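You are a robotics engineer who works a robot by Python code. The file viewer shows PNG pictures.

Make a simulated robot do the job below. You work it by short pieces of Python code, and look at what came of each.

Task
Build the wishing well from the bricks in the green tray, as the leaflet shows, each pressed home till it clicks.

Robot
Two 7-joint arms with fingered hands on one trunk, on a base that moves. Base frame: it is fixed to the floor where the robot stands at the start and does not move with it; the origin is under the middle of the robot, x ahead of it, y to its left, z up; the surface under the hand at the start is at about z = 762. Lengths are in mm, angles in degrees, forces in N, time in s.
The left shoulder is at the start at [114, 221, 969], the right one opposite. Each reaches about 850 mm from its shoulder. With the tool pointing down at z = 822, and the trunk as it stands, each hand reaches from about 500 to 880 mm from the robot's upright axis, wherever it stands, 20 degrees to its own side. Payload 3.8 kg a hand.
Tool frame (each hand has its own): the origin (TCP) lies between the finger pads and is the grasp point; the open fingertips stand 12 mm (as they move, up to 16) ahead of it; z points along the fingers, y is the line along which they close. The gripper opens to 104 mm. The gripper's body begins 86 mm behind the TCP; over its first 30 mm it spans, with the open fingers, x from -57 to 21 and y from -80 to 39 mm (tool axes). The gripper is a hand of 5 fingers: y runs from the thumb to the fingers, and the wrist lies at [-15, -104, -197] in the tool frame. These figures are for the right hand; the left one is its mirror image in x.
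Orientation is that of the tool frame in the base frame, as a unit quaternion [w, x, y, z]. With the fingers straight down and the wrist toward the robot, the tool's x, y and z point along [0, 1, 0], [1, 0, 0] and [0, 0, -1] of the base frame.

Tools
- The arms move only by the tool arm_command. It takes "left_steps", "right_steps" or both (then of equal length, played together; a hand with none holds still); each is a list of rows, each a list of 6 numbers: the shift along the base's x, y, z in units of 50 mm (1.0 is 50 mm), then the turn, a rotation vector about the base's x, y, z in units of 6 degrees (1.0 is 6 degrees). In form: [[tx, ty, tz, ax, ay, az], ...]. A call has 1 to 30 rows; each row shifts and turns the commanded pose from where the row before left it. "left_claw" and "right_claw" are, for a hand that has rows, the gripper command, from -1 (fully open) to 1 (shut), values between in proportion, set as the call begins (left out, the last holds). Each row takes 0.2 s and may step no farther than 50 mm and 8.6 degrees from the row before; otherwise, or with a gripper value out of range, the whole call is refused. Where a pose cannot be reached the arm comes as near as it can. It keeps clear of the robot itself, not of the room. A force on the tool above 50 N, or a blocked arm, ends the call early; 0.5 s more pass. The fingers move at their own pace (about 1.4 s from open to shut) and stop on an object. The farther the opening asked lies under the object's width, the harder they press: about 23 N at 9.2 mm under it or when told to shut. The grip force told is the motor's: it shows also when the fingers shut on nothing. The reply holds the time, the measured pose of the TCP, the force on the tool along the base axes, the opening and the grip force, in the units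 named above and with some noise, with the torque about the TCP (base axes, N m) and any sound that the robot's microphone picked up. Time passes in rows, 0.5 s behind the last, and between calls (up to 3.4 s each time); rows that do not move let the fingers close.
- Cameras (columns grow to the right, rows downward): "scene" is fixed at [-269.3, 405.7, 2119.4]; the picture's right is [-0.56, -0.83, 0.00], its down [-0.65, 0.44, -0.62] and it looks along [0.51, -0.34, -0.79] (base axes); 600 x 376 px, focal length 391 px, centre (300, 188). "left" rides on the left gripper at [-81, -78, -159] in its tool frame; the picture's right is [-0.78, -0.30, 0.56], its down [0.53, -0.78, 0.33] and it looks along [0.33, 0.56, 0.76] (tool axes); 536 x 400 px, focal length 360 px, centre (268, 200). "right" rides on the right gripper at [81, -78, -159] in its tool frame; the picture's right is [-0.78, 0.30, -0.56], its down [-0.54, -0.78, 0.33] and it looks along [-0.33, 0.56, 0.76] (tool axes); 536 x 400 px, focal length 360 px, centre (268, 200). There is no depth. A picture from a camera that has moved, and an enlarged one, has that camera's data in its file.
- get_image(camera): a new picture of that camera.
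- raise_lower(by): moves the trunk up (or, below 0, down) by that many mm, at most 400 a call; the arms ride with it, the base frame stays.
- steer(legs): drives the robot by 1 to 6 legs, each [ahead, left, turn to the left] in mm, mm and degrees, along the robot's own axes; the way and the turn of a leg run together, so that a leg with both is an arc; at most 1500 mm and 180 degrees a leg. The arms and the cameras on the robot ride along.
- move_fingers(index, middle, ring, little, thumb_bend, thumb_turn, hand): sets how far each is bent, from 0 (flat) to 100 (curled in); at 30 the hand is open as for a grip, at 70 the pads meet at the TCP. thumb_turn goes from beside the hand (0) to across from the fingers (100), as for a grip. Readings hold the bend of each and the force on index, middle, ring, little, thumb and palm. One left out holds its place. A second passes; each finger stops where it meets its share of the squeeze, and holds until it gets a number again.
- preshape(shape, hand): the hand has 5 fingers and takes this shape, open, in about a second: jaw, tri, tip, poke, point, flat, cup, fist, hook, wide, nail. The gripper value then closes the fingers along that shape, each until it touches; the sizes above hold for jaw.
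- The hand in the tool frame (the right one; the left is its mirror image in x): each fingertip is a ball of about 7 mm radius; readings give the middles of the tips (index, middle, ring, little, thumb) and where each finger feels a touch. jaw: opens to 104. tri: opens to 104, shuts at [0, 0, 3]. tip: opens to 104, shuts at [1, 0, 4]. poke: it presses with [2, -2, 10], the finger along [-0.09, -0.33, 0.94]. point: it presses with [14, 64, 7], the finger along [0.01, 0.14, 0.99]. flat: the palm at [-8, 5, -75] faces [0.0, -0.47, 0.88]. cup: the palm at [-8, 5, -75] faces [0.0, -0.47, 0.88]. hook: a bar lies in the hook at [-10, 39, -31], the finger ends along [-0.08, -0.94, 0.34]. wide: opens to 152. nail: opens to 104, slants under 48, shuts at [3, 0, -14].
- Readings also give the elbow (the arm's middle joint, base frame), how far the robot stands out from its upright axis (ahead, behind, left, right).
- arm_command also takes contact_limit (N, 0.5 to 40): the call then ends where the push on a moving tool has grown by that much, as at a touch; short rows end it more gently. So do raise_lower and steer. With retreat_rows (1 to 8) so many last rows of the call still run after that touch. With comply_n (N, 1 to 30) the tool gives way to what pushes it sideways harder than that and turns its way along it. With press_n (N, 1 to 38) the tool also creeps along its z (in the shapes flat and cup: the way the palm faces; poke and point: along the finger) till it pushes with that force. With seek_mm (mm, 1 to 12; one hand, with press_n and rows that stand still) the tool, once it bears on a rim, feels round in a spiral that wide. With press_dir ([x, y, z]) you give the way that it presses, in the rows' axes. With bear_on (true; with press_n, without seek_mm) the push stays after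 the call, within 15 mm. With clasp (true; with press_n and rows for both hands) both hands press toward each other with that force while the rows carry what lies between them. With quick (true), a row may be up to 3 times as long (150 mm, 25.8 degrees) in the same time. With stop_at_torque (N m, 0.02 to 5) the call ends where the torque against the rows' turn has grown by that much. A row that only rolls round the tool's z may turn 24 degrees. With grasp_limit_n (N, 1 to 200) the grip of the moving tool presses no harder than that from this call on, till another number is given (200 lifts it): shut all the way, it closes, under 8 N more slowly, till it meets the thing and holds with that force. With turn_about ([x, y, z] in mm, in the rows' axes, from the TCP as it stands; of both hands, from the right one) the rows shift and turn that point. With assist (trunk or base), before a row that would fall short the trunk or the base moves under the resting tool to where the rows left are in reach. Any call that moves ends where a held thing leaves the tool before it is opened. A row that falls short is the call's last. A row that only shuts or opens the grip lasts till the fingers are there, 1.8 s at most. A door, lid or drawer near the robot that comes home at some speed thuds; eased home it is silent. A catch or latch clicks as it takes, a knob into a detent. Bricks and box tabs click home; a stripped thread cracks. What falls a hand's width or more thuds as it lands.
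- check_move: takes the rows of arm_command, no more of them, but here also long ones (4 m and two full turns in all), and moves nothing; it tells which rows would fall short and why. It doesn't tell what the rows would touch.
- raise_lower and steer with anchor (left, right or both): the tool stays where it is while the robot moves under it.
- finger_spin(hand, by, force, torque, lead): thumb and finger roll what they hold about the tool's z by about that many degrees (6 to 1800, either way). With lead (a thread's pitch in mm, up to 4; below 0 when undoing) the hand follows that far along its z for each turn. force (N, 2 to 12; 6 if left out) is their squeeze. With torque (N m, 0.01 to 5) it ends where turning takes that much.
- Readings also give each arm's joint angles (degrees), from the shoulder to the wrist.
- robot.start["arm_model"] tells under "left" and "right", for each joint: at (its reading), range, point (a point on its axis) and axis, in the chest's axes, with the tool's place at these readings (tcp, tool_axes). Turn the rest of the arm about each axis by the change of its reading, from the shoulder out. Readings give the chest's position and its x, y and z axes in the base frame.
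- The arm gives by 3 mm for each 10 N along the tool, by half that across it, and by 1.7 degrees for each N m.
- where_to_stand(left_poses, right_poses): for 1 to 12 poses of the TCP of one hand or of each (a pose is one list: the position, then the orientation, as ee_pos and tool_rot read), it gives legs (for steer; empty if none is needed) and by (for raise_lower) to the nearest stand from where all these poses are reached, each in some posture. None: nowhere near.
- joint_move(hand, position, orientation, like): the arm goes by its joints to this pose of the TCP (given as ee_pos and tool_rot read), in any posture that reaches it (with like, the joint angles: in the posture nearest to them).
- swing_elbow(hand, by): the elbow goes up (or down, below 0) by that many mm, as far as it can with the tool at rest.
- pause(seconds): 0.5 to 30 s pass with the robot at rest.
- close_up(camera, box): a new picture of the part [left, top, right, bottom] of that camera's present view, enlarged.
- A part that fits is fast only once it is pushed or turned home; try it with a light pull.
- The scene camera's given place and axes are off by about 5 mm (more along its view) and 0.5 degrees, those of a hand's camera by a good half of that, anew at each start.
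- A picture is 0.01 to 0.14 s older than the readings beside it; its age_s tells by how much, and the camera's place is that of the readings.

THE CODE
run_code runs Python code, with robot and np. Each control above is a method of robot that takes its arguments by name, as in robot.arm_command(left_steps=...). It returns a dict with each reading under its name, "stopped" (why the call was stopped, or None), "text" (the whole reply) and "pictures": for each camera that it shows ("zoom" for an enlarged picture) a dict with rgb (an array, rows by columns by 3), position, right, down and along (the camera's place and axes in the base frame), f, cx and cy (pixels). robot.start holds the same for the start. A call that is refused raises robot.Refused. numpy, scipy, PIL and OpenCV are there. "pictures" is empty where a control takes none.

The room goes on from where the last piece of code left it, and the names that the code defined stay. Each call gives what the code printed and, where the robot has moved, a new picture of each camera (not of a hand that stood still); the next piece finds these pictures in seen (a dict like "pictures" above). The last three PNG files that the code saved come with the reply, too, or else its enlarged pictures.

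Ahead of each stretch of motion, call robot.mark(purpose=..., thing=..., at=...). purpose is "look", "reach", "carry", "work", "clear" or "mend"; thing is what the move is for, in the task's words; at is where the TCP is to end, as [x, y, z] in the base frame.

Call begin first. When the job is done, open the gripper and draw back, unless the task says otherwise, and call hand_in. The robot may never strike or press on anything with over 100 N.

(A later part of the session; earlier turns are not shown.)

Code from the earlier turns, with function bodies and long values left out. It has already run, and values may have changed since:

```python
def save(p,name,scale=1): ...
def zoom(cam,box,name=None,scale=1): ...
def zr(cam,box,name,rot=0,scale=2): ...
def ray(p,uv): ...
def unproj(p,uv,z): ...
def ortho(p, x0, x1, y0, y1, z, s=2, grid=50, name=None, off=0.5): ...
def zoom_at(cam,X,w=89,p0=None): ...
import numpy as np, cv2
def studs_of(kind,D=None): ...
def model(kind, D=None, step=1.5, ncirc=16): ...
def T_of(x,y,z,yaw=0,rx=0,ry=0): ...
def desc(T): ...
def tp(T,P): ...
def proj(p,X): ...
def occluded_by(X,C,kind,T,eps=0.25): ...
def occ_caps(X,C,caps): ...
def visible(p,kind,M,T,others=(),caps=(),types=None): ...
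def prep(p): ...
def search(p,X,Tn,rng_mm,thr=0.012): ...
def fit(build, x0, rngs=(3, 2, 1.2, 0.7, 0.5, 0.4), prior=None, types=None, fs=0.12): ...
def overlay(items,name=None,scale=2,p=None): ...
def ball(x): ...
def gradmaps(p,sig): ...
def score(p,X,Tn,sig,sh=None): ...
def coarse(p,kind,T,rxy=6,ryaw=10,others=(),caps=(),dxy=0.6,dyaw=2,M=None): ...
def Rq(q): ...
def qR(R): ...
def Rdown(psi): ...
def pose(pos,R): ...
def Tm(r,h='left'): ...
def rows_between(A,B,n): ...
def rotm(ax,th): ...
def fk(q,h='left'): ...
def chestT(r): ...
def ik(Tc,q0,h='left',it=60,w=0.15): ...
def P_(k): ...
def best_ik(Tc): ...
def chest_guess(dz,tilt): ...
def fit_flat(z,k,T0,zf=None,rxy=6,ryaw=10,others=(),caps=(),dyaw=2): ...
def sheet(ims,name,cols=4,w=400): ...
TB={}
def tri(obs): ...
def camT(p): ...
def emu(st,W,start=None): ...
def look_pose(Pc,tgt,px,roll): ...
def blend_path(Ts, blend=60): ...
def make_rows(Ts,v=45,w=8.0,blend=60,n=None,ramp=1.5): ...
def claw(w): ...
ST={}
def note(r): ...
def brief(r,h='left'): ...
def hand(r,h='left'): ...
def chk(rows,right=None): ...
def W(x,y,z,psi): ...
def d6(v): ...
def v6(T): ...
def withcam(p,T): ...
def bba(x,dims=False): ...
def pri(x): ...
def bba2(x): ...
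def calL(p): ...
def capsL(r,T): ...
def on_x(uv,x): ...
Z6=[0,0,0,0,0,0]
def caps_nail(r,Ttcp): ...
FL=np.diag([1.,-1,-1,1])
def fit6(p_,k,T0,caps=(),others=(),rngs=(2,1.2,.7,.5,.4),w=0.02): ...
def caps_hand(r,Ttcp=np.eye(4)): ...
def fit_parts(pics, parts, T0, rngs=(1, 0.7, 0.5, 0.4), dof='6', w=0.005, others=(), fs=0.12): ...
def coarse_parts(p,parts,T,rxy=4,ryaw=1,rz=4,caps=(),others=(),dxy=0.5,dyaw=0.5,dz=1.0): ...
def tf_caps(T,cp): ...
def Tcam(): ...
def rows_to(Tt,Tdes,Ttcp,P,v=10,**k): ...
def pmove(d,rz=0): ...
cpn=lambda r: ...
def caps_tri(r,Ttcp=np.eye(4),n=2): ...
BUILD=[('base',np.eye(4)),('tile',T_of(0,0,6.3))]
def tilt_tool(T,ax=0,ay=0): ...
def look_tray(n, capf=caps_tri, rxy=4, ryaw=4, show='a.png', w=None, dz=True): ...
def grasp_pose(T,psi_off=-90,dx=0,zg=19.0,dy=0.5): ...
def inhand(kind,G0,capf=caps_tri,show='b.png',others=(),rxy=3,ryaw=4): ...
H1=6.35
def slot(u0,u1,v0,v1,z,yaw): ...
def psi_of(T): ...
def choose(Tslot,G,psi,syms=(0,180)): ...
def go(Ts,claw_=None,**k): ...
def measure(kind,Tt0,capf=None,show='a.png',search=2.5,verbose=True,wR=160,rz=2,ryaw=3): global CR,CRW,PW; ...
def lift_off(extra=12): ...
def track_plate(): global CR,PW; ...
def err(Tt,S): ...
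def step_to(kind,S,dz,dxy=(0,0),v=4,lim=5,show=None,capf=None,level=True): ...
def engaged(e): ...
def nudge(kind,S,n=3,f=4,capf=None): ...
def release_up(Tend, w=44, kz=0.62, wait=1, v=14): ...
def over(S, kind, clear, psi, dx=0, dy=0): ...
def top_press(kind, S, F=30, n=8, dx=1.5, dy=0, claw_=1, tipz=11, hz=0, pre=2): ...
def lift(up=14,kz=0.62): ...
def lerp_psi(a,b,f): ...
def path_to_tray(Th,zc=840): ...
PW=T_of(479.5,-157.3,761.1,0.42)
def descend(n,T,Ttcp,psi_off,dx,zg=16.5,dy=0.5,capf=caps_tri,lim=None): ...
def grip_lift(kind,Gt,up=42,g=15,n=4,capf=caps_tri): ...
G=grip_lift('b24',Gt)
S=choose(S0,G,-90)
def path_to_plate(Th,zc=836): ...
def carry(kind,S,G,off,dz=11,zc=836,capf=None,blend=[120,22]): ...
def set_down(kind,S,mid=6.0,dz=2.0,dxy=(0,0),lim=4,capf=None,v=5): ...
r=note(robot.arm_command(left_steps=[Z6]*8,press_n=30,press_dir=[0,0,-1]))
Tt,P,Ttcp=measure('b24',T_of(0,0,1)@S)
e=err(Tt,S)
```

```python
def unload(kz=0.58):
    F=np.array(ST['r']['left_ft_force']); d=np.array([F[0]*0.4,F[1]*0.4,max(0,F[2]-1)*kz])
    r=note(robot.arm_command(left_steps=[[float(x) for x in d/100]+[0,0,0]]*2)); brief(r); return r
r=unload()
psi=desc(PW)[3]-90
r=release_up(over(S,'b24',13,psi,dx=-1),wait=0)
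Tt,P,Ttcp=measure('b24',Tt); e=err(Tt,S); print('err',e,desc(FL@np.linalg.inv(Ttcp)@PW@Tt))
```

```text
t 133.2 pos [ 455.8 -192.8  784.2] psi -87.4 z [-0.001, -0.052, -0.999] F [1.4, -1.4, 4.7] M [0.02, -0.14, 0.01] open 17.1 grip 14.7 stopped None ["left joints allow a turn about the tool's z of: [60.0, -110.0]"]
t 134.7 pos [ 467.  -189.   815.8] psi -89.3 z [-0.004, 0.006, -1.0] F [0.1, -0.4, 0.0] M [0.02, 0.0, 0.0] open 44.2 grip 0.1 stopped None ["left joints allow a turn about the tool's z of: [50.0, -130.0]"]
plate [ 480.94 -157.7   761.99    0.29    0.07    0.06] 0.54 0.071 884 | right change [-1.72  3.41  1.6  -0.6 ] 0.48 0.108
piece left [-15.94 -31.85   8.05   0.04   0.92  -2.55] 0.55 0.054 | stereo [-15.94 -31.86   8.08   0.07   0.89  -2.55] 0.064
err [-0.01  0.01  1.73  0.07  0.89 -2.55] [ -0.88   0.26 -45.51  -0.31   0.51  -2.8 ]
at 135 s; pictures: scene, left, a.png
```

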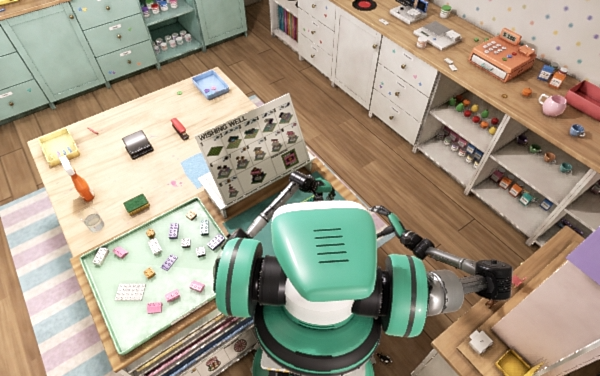

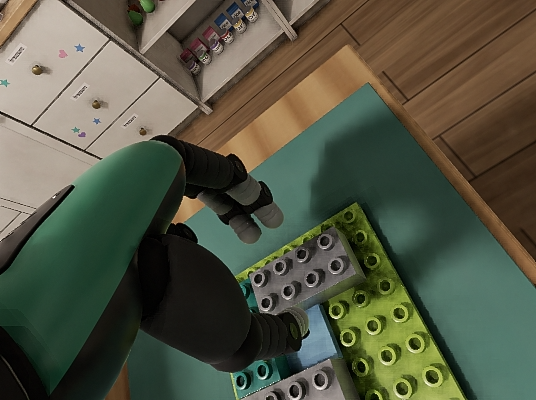

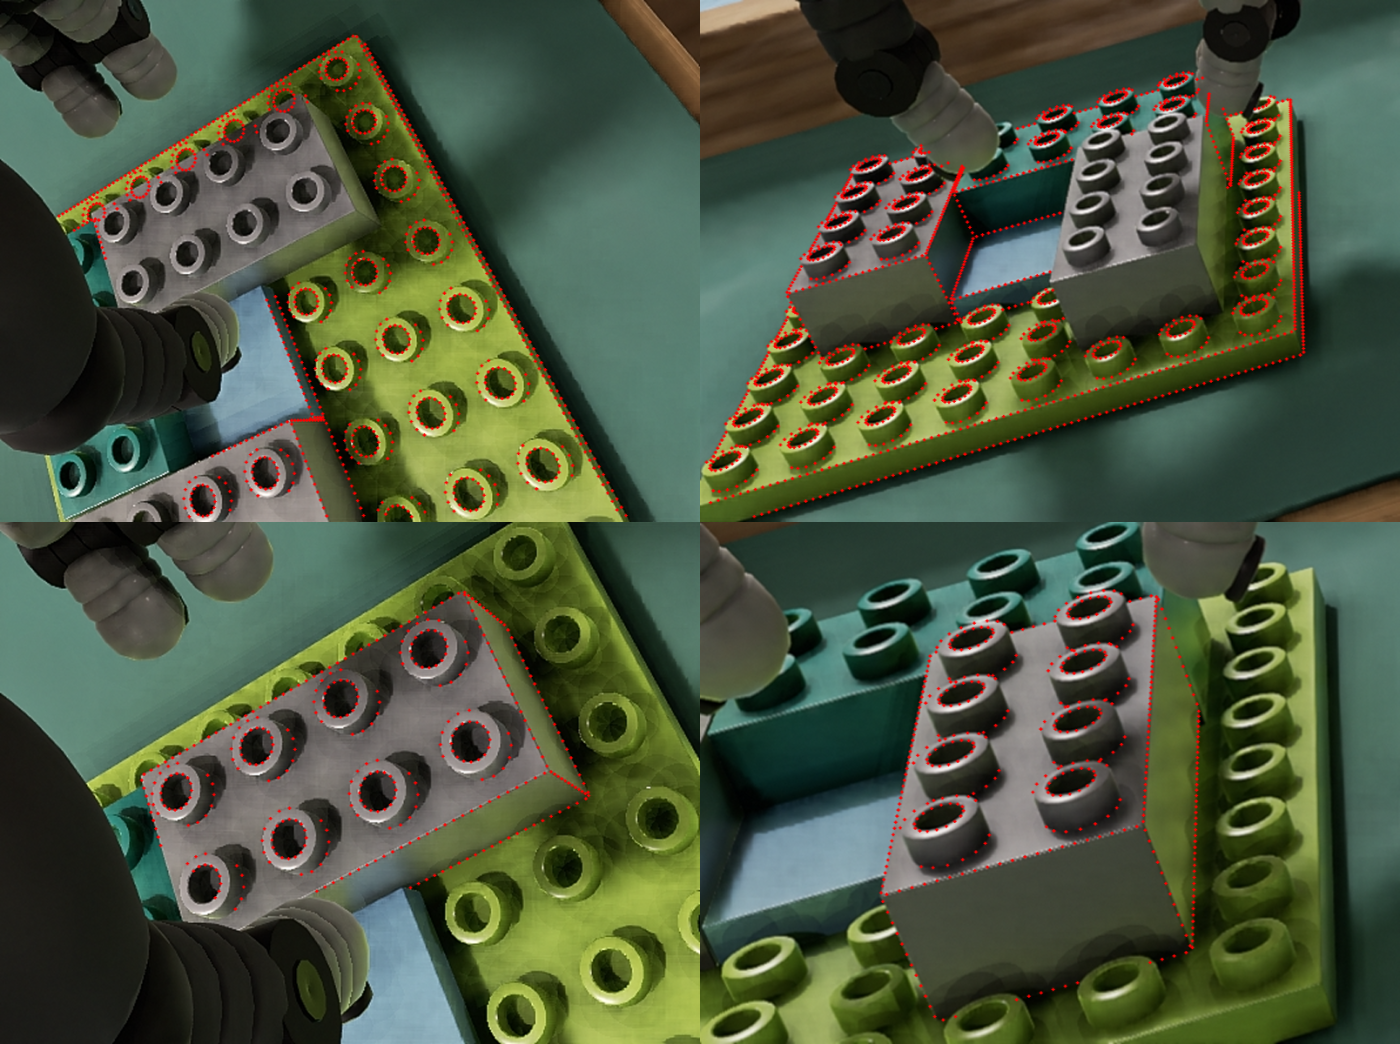

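```python
r=top_press('b24',S,dx=-1,claw_=claw(2),pre=2)
Tt,P,Ttcp=measure('b24',T_of(0,0,0.5)@S); e=err(Tt,S); print('err',e)
```

```text
t 137.4 pos [ 464.9 -188.4  804.6] psi -89.3 z [-0.004, 0.006, -1.0] F [-0.6, 0.1, -0.7] M [0.0, -0.01, -0.02] open 0.1 grip 14.4 stopped None ["left joints allow a turn about the tool's z of: [50.0, -130.0]"]
t 139.1 pos [ 466.5 -191.6  799.6] psi -89.4 z [0.002, -0.014, -1.0] F [-0.19, 3.61, 20.04] M [0.09, 0.02, -0.02] open 0.1 grip 14.7 stopped None ["left joints allow a turn about the tool's z of: [50.0, -120.0]"]
 tips [[-8.0, -0.4, 1.6], [8.5, 0.0, 2.7], [24.9, -4.2, -65.5], [37.1, -5.8, -69.9], [1.0, -4.2, 1.8]] bend [72.0, 72.0, 100.0, 100.0, 72.0, 100.0] ff [0.0, 0.0, 0.0, 0.0, 0.1, 0.1] q [43.5, 13.7, -40.7, 72.6, 44.7, -60.0, -18.9] []
plate [ 481.28 -156.4   761.33    0.42    0.07    0.06] 0.53 0.062 704 | right change [ 1.76 -1.84 -1.44  0.01] 0.37 0.103
piece left [-16.02 -31.75   7.07  -0.11   1.19  -0.18] 0.50 0.056 | stereo [-15.98 -31.89   6.75  -0.02   1.11   0.02] 0.075
err [-0.05 -0.02  0.4  -0.02  1.11  0.02]
at 139 s; pictures: scene, left, a.png
```

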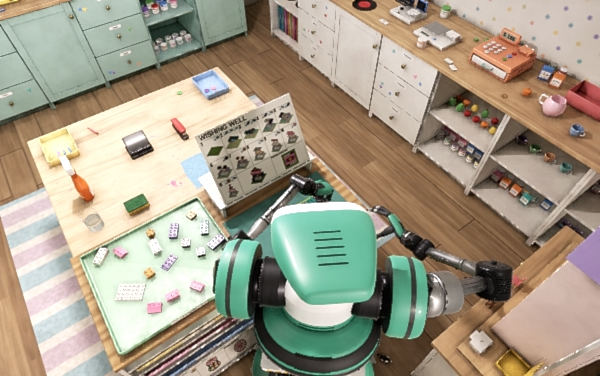

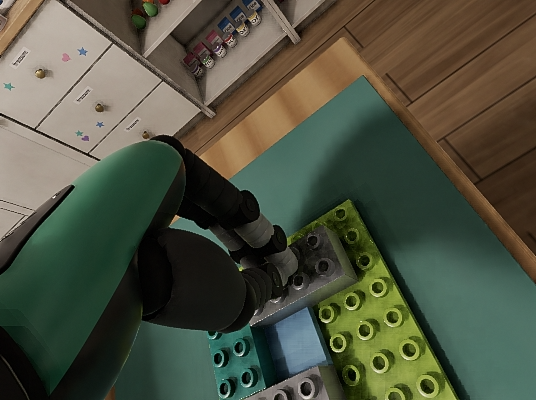

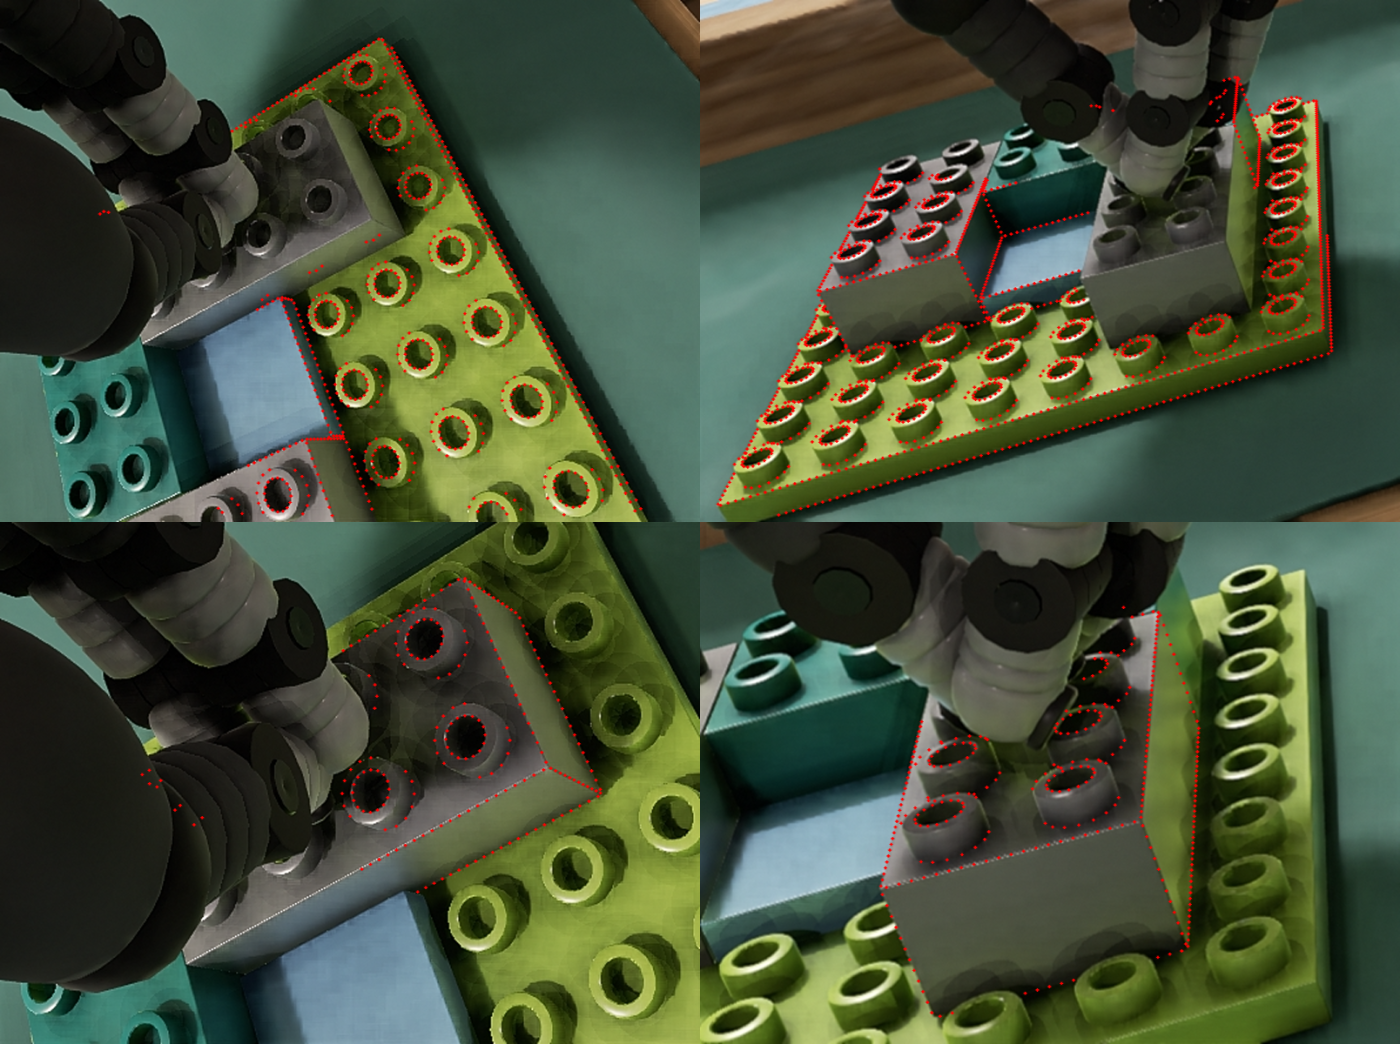

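```python
r=note(robot.arm_command(left_steps=[pmove([0,1,0])]*3+[Z6]*5,press_n=38,press_dir=[0,0,-1])); brief(r); hand(r)
Tt,P,Ttcp=measure('b24',T_of(0,0,0.2)@S); e=err(Tt,S); print('err',e)
```

```text
t 140.9 pos [ 466.3 -191.9  800.1] psi -89.4 z [0.006, -0.024, -1.0] F [0.13, 0.68, 37.13] M [0.04, -0.02, -0.05] open 0.1 grip 15.8 stopped None ["left joints allow a turn about the tool's z of: [50.0, -120.0]", 'heard: click']
 tips [[-7.7, -2.4, 2.3], [8.5, 0.0, 2.7], [24.9, -4.2, -65.5], [37.1, -5.8, -69.9], [1.0, -4.2, 1.8]] bend [72.0, 72.0, 100.0, 100.0, 72.0, 100.0] ff [0.1, 0.1, 0.1, 0.0, 0.1, 0.1] q [43.1, 13.8, -40.6, 72.7, 44.8, -59.3, -19.2] []
plate [ 480.49 -156.01  761.99    0.35    0.05    0.06] 0.54 0.066 722 | right change [ 0.54 -0.41 -0.93  0.  ] 0.52 0.103
piece left [-15.92 -31.83   6.46  -0.07  -0.07  -0.11] 0.51 0.055 | stereo [-15.94 -31.86   6.33   0.08  -0.13   0.07] 0.073
err [-0.01  0.01 -0.02  0.08 -0.13  0.07]
at 141 s; pictures: scene, a.png
```

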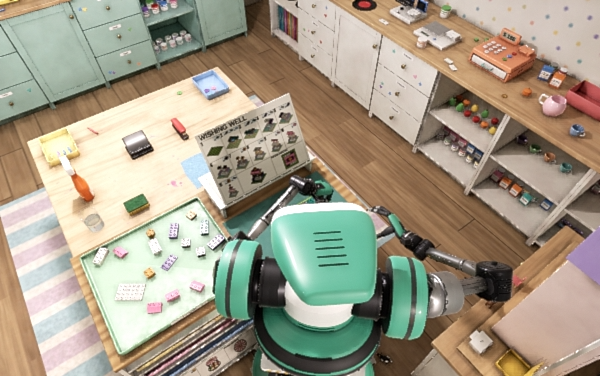

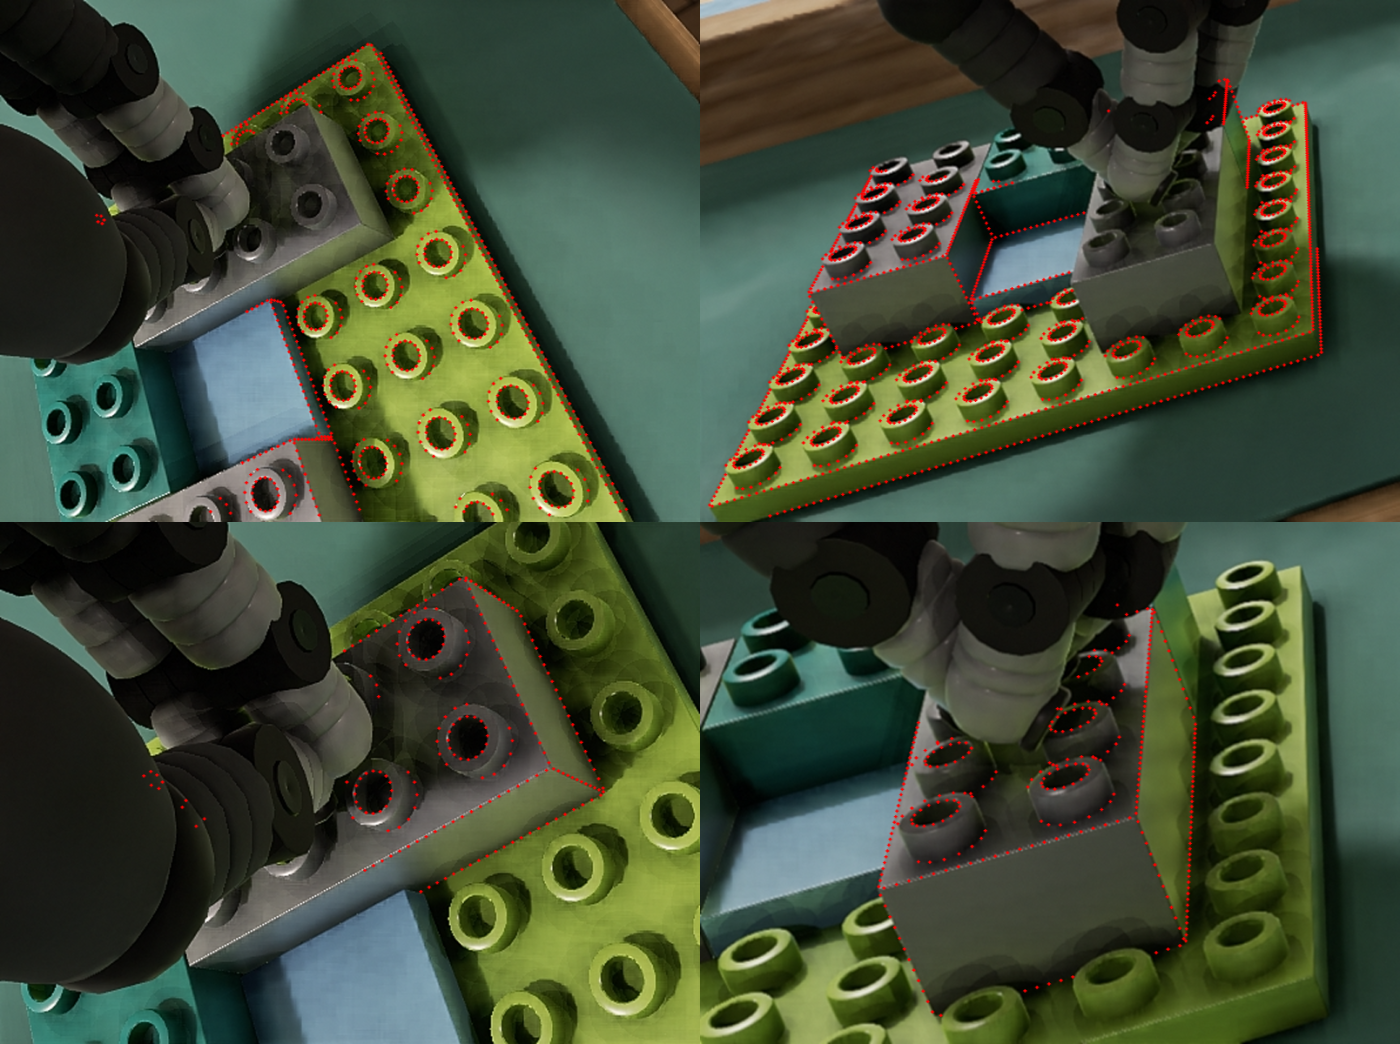

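```python
BUILD.append(('b24',S.copy())); del TB['gray2']
def caps_tip(r,Ttcp=np.eye(4)): return caps_tri(r,Ttcp,n=1)
Th=grasp_pose(TB['teal1'],-90,dx=10,zg=47); print(Th[:3,3],psi_of(Th))
print(chk(make_rows(path_to_tray(Th)+[grasp_pose(TB['teal1'],-90,dx=10,zg=16.5)],blend=[20,120,25,1]))[:300])
robot.mark(purpose='clear',thing='grey 2x4 brick',at=[466,-189,822])
r=lift(up=20)
ST['thing']='teal 2x4 brick'
robot.mark(purpose='reach',thing=ST['thing'],at=[float(x) for x in grasp_pose(TB['teal1'],-90,dx=10,zg=16.5)[:3,3]])
r=note(robot.preshape(shape='tip',hand='left')); brief(r); hand(r)
r=go(path_to_tray(Th),claw_=claw(44),blend=[20,120,25]); hand(ST['r'])
E,s,inf=track_plate(); print('plate change',desc(E),s)
T,Ttcp,s=look_tray('teal1',caps_tip)
```

```text
[641.86 270.   812.9 ] -115.31008446842588
every row is in reach
left fingertips at the last pose, as now bent (base frame): [[636.0, 281.0, 756.0], [650.0, 272.0, 756.0], [666.0, 267.0, 822.0], [678.0, 264.0, 827.0], [644.0, 279.0, 756.0]]
t 141.9 pos [ 464.9 -184.1  821.5] psi -89.3 z [-0.004, 0.008, -1.0] F [0.3, -0.3, -0.3] M [0.01, 0.0, -0.02] open 0.1 grip 15.1 stopped None ["left joints allow a turn about the tool's z of: [60.0, -130.0]"]
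t 142.8 pos [ 464.7 -184.1  821.5] psi -89.4 z [-0.004, 0.008, -1.0] F [-0.6, -0.2, 0.1] M [-0.04, -0.03, -0.03] open 96.8 grip 0.1 stopped None []
 tips [[-1.1, 55.8, 3.2], [9.0, -6.1, -44.8], [24.4, -6.9, -59.1], [35.4, -8.3, -65.4], [0.5, -56.2, 2.3]] bend [32.0, 92.0, 98.0, 99.0, 33.0, 98.0] ff [0.0, 0.0, 0.0, 0.1, 0.0, 0.0] q [43.7, 15.3, -40.1, 77.4, 44.6, -64.4, -16.3] []
t 146.0 pos [645.1 270.  813. ] psi -115.0 z [0.001, -0.004, -1.0] F [0.9, 0.2, 0.7] M [-0.05, 0.04, 0.0] open 44.6 grip 0.0 stopped None ["left joints allow a turn about the tool's z of: [90.0, -240.0]"]
 tips [[0.4, 28.4, 4.1], [9.3, -3.3, -47.6], [24.3, -6.9, -54.9], [36.1, -8.8, -60.9], [0.2, -30.3, 2.9]] bend [53.0, 93.0, 95.0, 96.0, 53.0, 100.0] ff [0.1, 0.0, 0.1, 0.0, 0.0, 0.0] q [16.1, 60.6, -6.9, 67.3, 98.7, -85.6, -94.5] []
plate change [-2.28  2.08  2.49  0.03 -0.17 -0.18] 0.44
teal1 [651.   264.9  764.7  -25.39] moved [-0.11 -1.28 -1.2  -0.08] score 0.547 0.054 342 in tool [ 8.23  0.51 47.59]
at 146 s; pictures: scene, left, a.png
```

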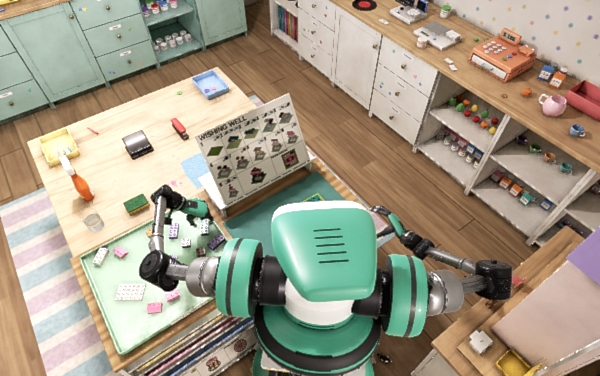

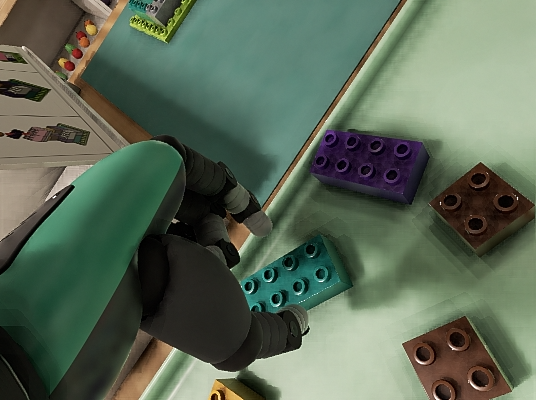

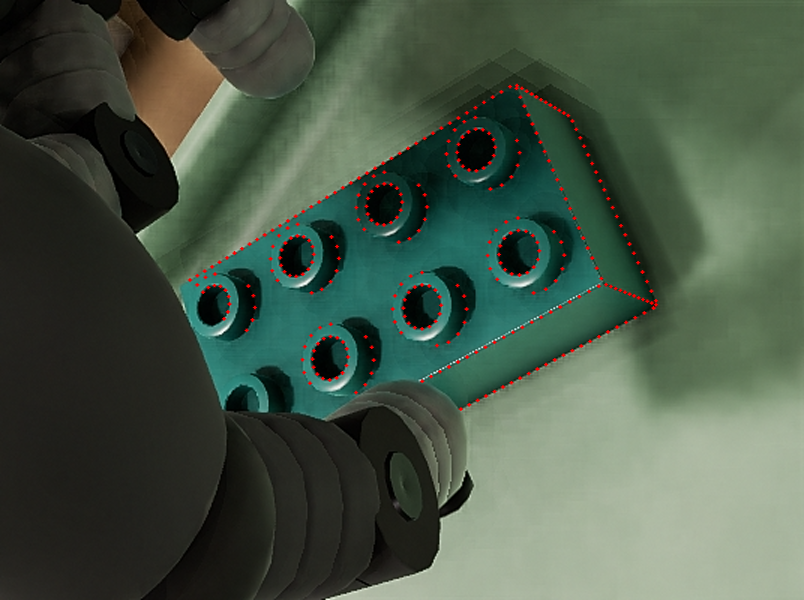

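```python
PW=T_of(480.8,-157.6,761.3,0.3)
T,Ttcp,Gt,s=descend('teal1',T,Ttcp,-90,10.5,capf=caps_tip)
S0=slot(1,4,1,2,H1,90); ST['dest']=[float(x) for x in tp(PW@S0,[-10,0,20])]
if s>0.4 and abs(Gt[1,3])<3 and 14<Gt[2,3]<17.6 and abs(ST['r']['left_ft_force'][2])<3:
    G=grip_lift('b24',Gt,capf=caps_tip)
    S=choose(S0,G,0); Tp=PW@S@np.linalg.inv(G); print(Tp[:3,3],psi_of(Tp),Tp[:3,2])
```

```text
t 147.2 pos [643.  269.9 781.9] psi -115.4 z [0.001, -0.006, -1.0] F [-0.5, -0.5, 0.5] M [0.01, -0.04, 0.01] open 44.6 grip 0.1 stopped None ["left joints allow a turn about the tool's z of: [90.0, -300.0]"]
teal1 [651.25 264.55 764.48 -25.45] moved [ 0.25 -0.36 -0.23 -0.06] score 0.561 0.063 265 in tool [10.59 -0.45 16.16]
t 149.1 pos [642.8 270.1 781.5] psi -115.4 z [0.001, -0.004, -1.0] F [0.36, -0.36, 1.45] M [-0.01, 0.03, 0.01] open 14.8 grip 15.2 stopped None ["left joints allow a turn about the tool's z of: [90.0, -300.0]"]
 tips [[0.3, 15.2, 5.0], [8.3, -3.7, -50.9], [24.7, -7.4, -58.9], [35.7, -8.3, -64.4], [1.3, -20.1, 3.5]] bend [63.0, 95.0, 97.0, 99.0, 63.0, 100.0] ff [15.6, 0.0, 0.0, 0.0, 15.3, 0.1] q [17.2, 57.6, -8.8, 63.4, 96.6, -84.2, -98.0] [('left_touch', [[0.6, 14.0, 4.9], None, None, None, [0.7, -18.1, 3.5]])]
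t 150.2 pos [641.  268.8 823.6] psi -115.4 z [0.001, -0.004, -1.0] F [0.9, -0.7, 0.7] M [0.01, -0.02, 0.03] open 14.0 grip 14.9 stopped None ["left joints allow a turn about the tool's z of: [90.0, -180.0]"]
 tips [[0.3, 15.2, 5.0], [8.5, -2.5, -57.8], [24.6, -5.1, -64.5], [37.3, -5.5, -70.5], [1.3, -20.1, 3.5]] bend [63.0, 100.0, 100.0, 100.0, 63.0, 100.0] ff [15.7, 0.1, 0.0, 0.0, 15.7, 0.0] q [14.4, 61.6, -5.1, 69.9, 99.1, -86.1, -93.1] [('left_touch', [[0.6, 14.3, 5.4], None, None, None, [1.2, -17.2, 3.1]])]
in hand [  9.53   1.56 -16.11  -1.14   0.4    0.18] score 0.586 0.05 240 [0.13 0.19 0.28 0.22 0.19 0.14]
[ 450.53 -151.37  783.74] 1.4392505140477752 [ 0.01  0.   -1.  ]
at 150 s; pictures: scene, left, a.png, b.png
```

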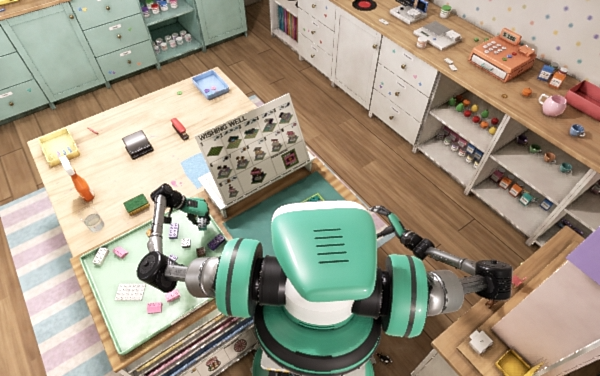

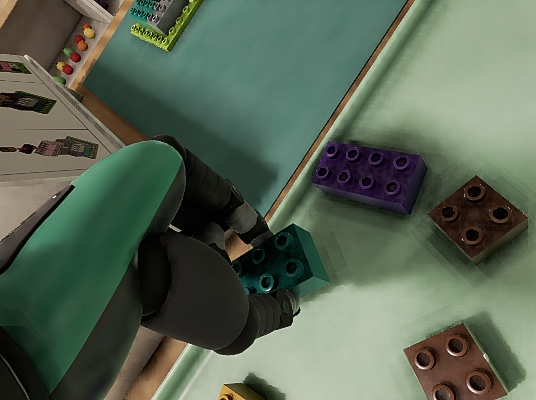

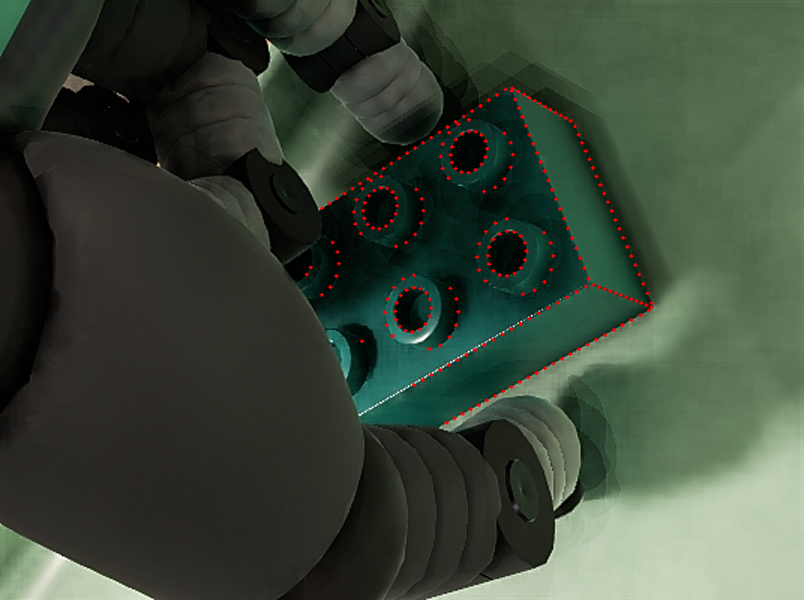

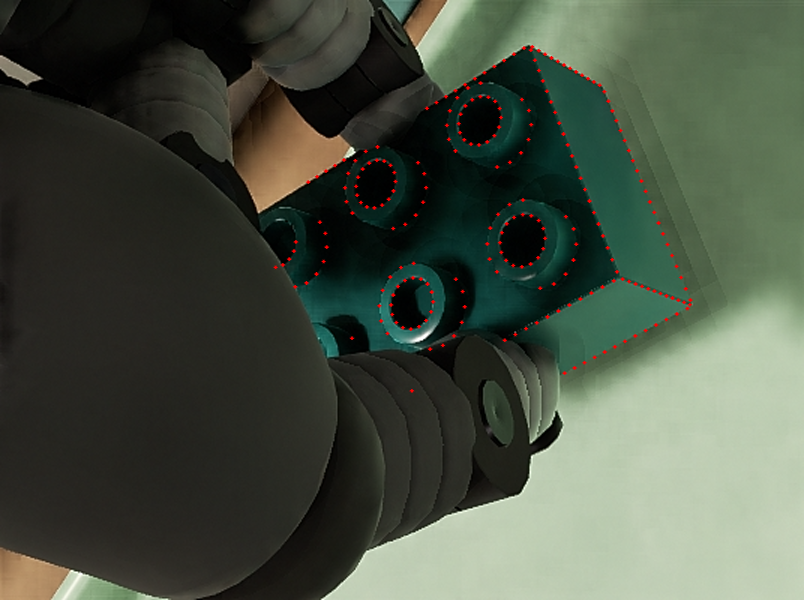

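```python
e=carry('b24',S,G,(-9,4),capf=caps_tip,blend=[70,22])
```

```text
t 154.3 pos [ 443.3 -147.   794.9] psi 0.9 z [0.001, 0.001, -1.0] F [0.4, 0.8, 0.7] M [-0.04, 0.03, -0.02] open 14.0 grip 15.4 stopped None ["left joints allow a turn about the tool's z of: [170.0, -50.0]"]
plate [ 480.24 -155.79  761.56    0.33   -0.2     0.12] 0.45 0.093 1420 | right change [-0.33 -0.13  0.21  0.01] 0.50 0.107
piece left [-40.51  20.    16.83  89.35  -0.05   0.78] 0.51 0.070 | stereo [-40.53  19.93  16.73  89.44  -0.19   0.92] 0.078
err [-8.66  4.   10.38 -0.56 -0.19  0.92] True
at 154 s; pictures: scene, left, a.png
```

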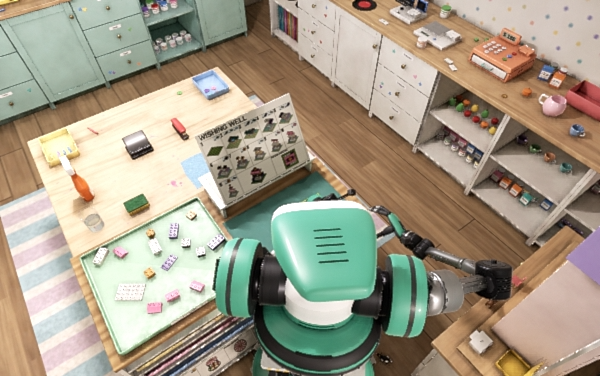

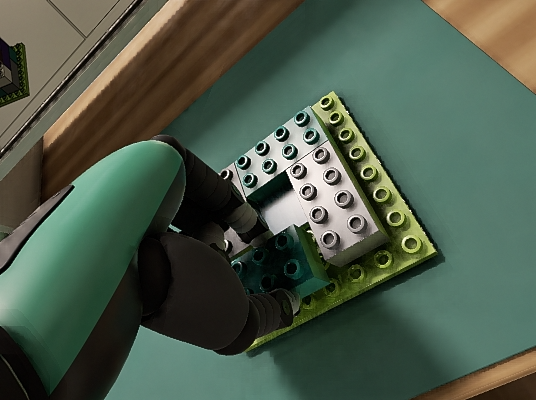

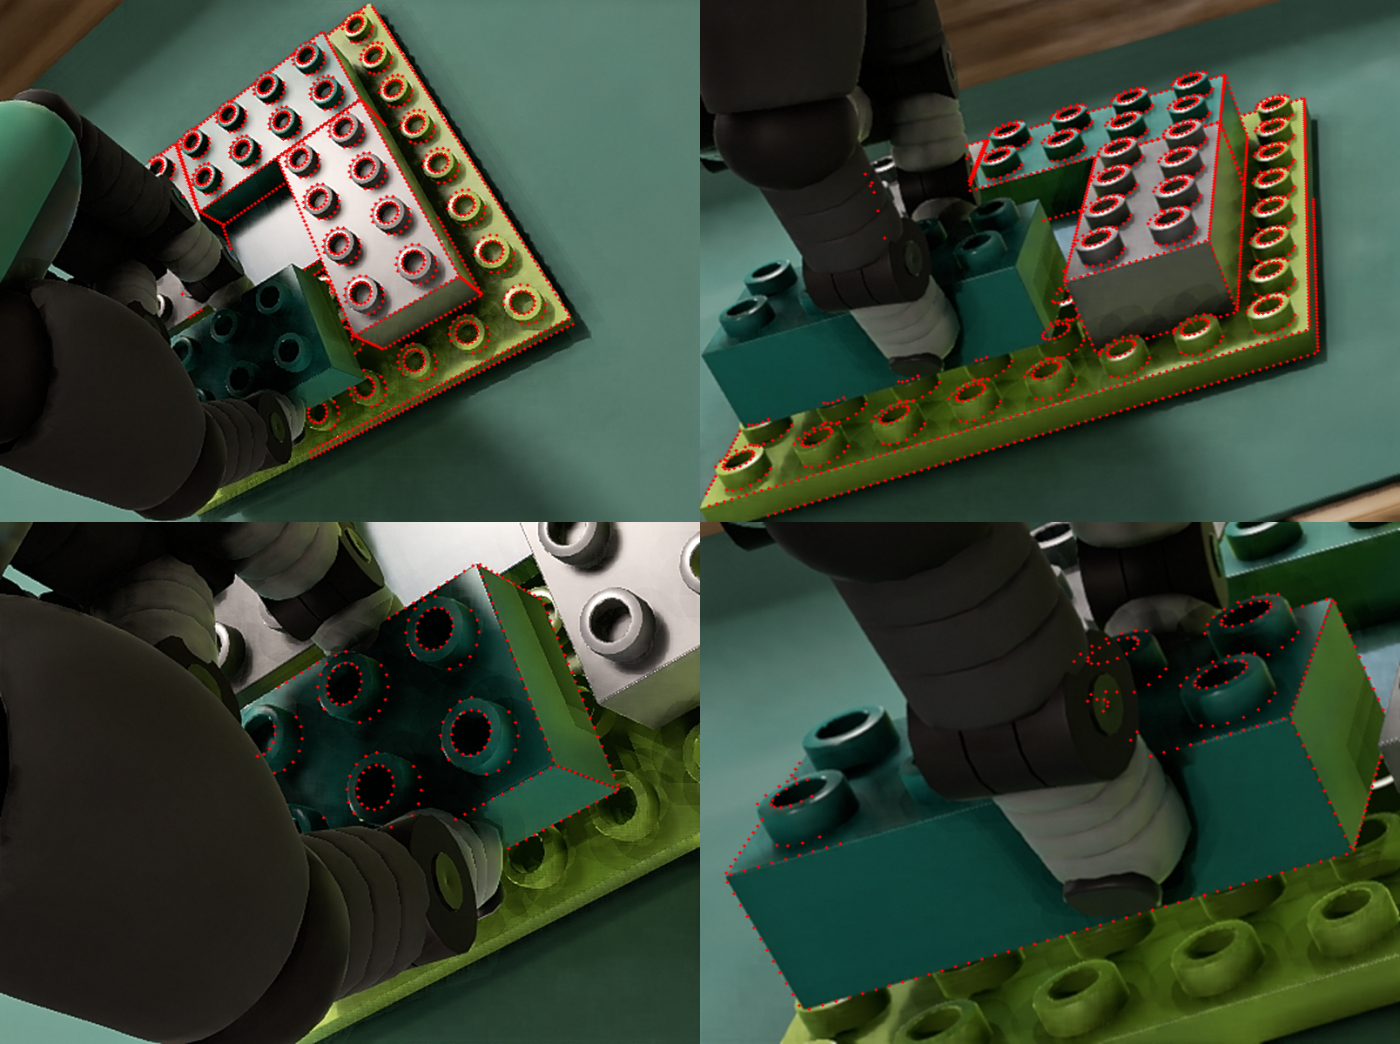

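```python
def set_down(kind,S,mid=6.0,dz=2.0,dxy=(0,0),lim=4,capf=None,v=5,via=None):
    Tt,P,Ttcp=ST['Tt'],ST['P'],ST['Ttcp']
    f=lambda x,y,z: rows_to(Tt,T_of(x,y,z)@S,Ttcp,P)[1]
    Ta,Tb=f(dxy[0],dxy[1],mid),f(dxy[0],dxy[1],dz)
    rows=make_rows([Ttcp]+([f(*via)] if via else [])+[Ta],v=v,w=2,ramp=1,blend=2)+make_rows([Ta,Tb],v=2.5,w=2,ramp=1)
    r=note(robot.arm_command(left_steps=rows,contact_limit=lim)); brief(r)
    Tt,P,Ttcp=measure(kind,T_of(0,0,3.7)@S,capf=capf); e=err(Tt,S); print('err',e,ST['ok']); return e
e=set_down('b24',S,dxy=(-0.3,0.2),capf=caps_tip,via=(-6,0.8,9))
robot.mark(purpose='work',thing=ST['thing'],at=ST['dest'])
if np.hypot(e[0],e[1])<2 and e[2]<5.5: e=nudge('b24',S,n=2,capf=caps_tip)
print(engaged(e)); hand(ST['r'])
```

```text
t 155.6 pos [ 449.8 -150.3  789.3] psi 1.6 z [0.016, 0.002, -1.0] F [1.9, 0.2, 3.2] M [0.02, 0.0, -0.01] open 13.9 grip 15.2 stopped None ["left joints allow a turn about the tool's z of: [170.0, -60.0]"]
plate [ 482.33 -157.35  760.5     0.59   -0.23    0.03] 0.46 0.093 1368 | right change [ 0.79 -0.33 -0.09  0.32] 0.50 0.106
piece left [-33.45  15.81  10.22  90.68   0.18  -0.3 ] 0.46 0.063 | stereo [-33.51  15.56  10.44  90.44  -0.06  -0.23] 0.072
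err [-1.64 -0.37  4.09  0.44 -0.06 -0.23] True
t 156.8 pos [ 451.5 -150.3  788.4] psi 1.5 z [0.017, 0.0, -1.0] F [-1.21, 0.54, 3.69] M [0.05, 0.0, -0.03] open 13.9 grip 14.9 stopped None ["left joints allow a turn about the tool's z of: [170.0, -60.0]"]
plate [ 481.34 -157.22  761.9     0.71   -0.24    0.08] 0.45 0.092 1368 | right change [ 0.18 -0.16 -0.18 -0.  ] 0.54 0.107
piece left [-32.94  15.78  10.22  90.49   0.2   -0.32] 0.48 0.064 | stereo [-33.02  15.53  10.42  90.28  -0.07  -0.23] 0.072
err [-1.14 -0.41  4.07  0.28 -0.07 -0.23]
t 157.8 pos [ 452.5 -150.4  787.9] psi 1.0 z [0.018, 0.004, -1.0] F [-2.38, -0.71, 3.64] M [-0.01, 0.04, -0.03] open 13.9 grip 15.1 stopped None ["left joints allow a turn about the tool's z of: [170.0, -60.0]"]
plate [ 481.5  -156.99  760.94    0.56   -0.15    0.19] 0.45 0.092 1356 | right change [-0.05  0.04 -0.1   0.04] 0.53 0.107
piece left [-31.66  16.18   9.49  90.06   0.5   -0.04] 0.50 0.060 | stereo [-31.77  15.86   9.77  89.83   0.18   0.03] 0.074
err [ 0.1  -0.08  3.42 -0.17  0.18  0.03]
True
 tips [[0.3, 15.2, 5.0], [8.5, -2.5, -57.8], [25.9, -3.3, -66.0], [37.3, -5.5, -70.5], [0.2, -18.8, 4.5]] bend [63.0, 100.0, 100.0, 100.0, 63.0, 100.0] ff [16.2, 0.1, 0.1, 0.0, 17.6, 0.1] q [34.7, -1.5, -42.6, 76.8, -19.3, -94.1, 79.0] [('left_touch', [[-1.1, 13.7, 5.0], None, None, None, [-0.1, -17.8, 4.3]])]
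at 158 s; pictures: scene, left, a.png
```

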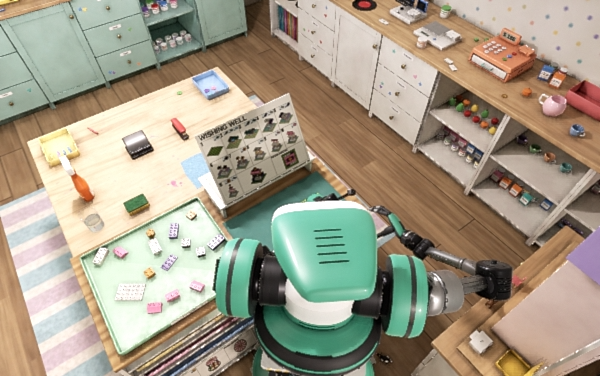

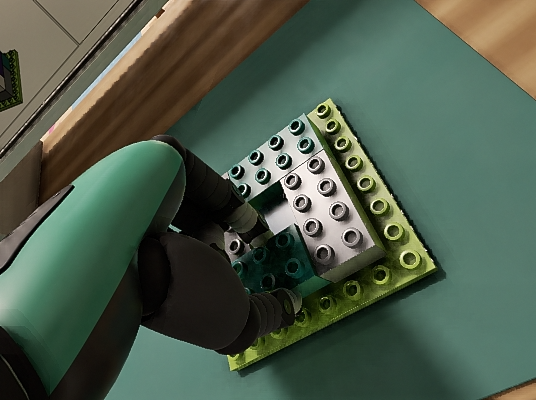

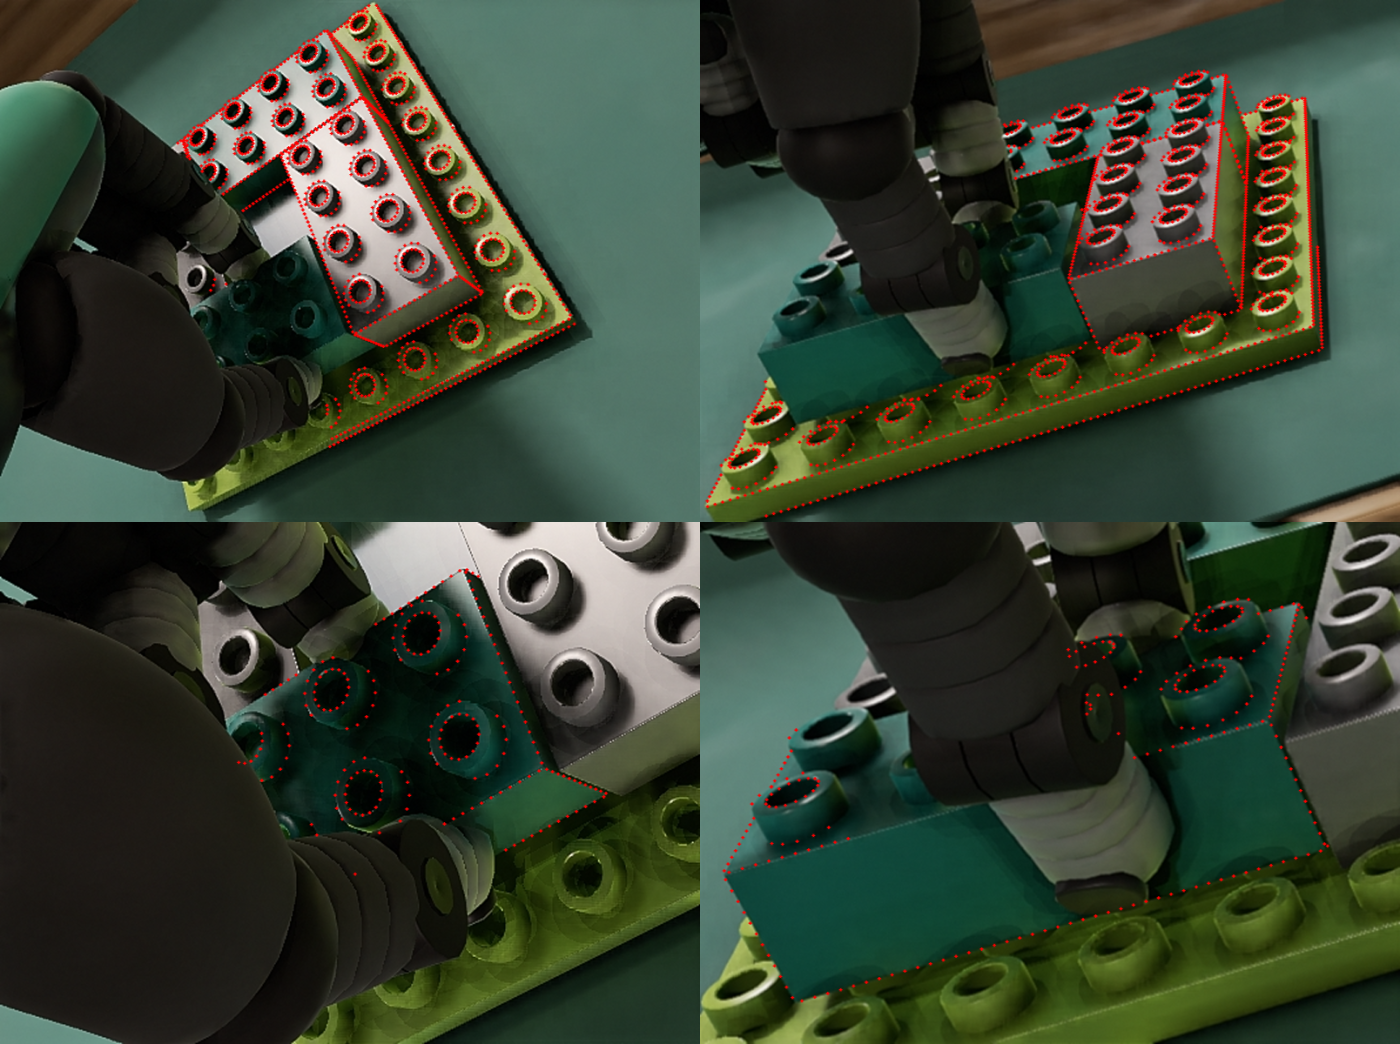

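```python
psi=desc(PW)[3]
r=release_up(over(S,'b24',10,psi,dx=0),wait=1,w=40)
Tt,P,Ttcp=measure('b24',ST['Tt'],capf=caps_tip); e=err(Tt,S); print('err',e,desc(FL@np.linalg.inv(Ttcp)@PW@Tt))
```

```text
t 159.1 pos [ 451.  -140.5  813.2] psi 0.6 z [0.006, 0.0, -1.0] F [0.5, 0.0, 0.9] M [-0.02, -0.02, -0.01] open 41.3 grip 0.1 stopped None ["left joints allow a turn about the tool's z of: [180.0, -70.0]"]
plate [ 480.97 -156.07  758.96    0.48   -0.13    0.2 ] 0.47 0.089 1598 | right change [-0.47  0.65 -0.02 -0.34] 0.53 0.109
piece left [-31.75  16.     9.57  89.95   0.28  -0.17] 0.52 0.061 | stereo [-31.9   15.84   9.85  89.9    0.17  -0.05] 0.069
err [-0.02 -0.1   3.5  -0.1   0.17 -0.05] [ -0.43   1.08 -41.93  -0.35   0.1   -0.21]
at 159 s; pictures: scene, left, a.png
```

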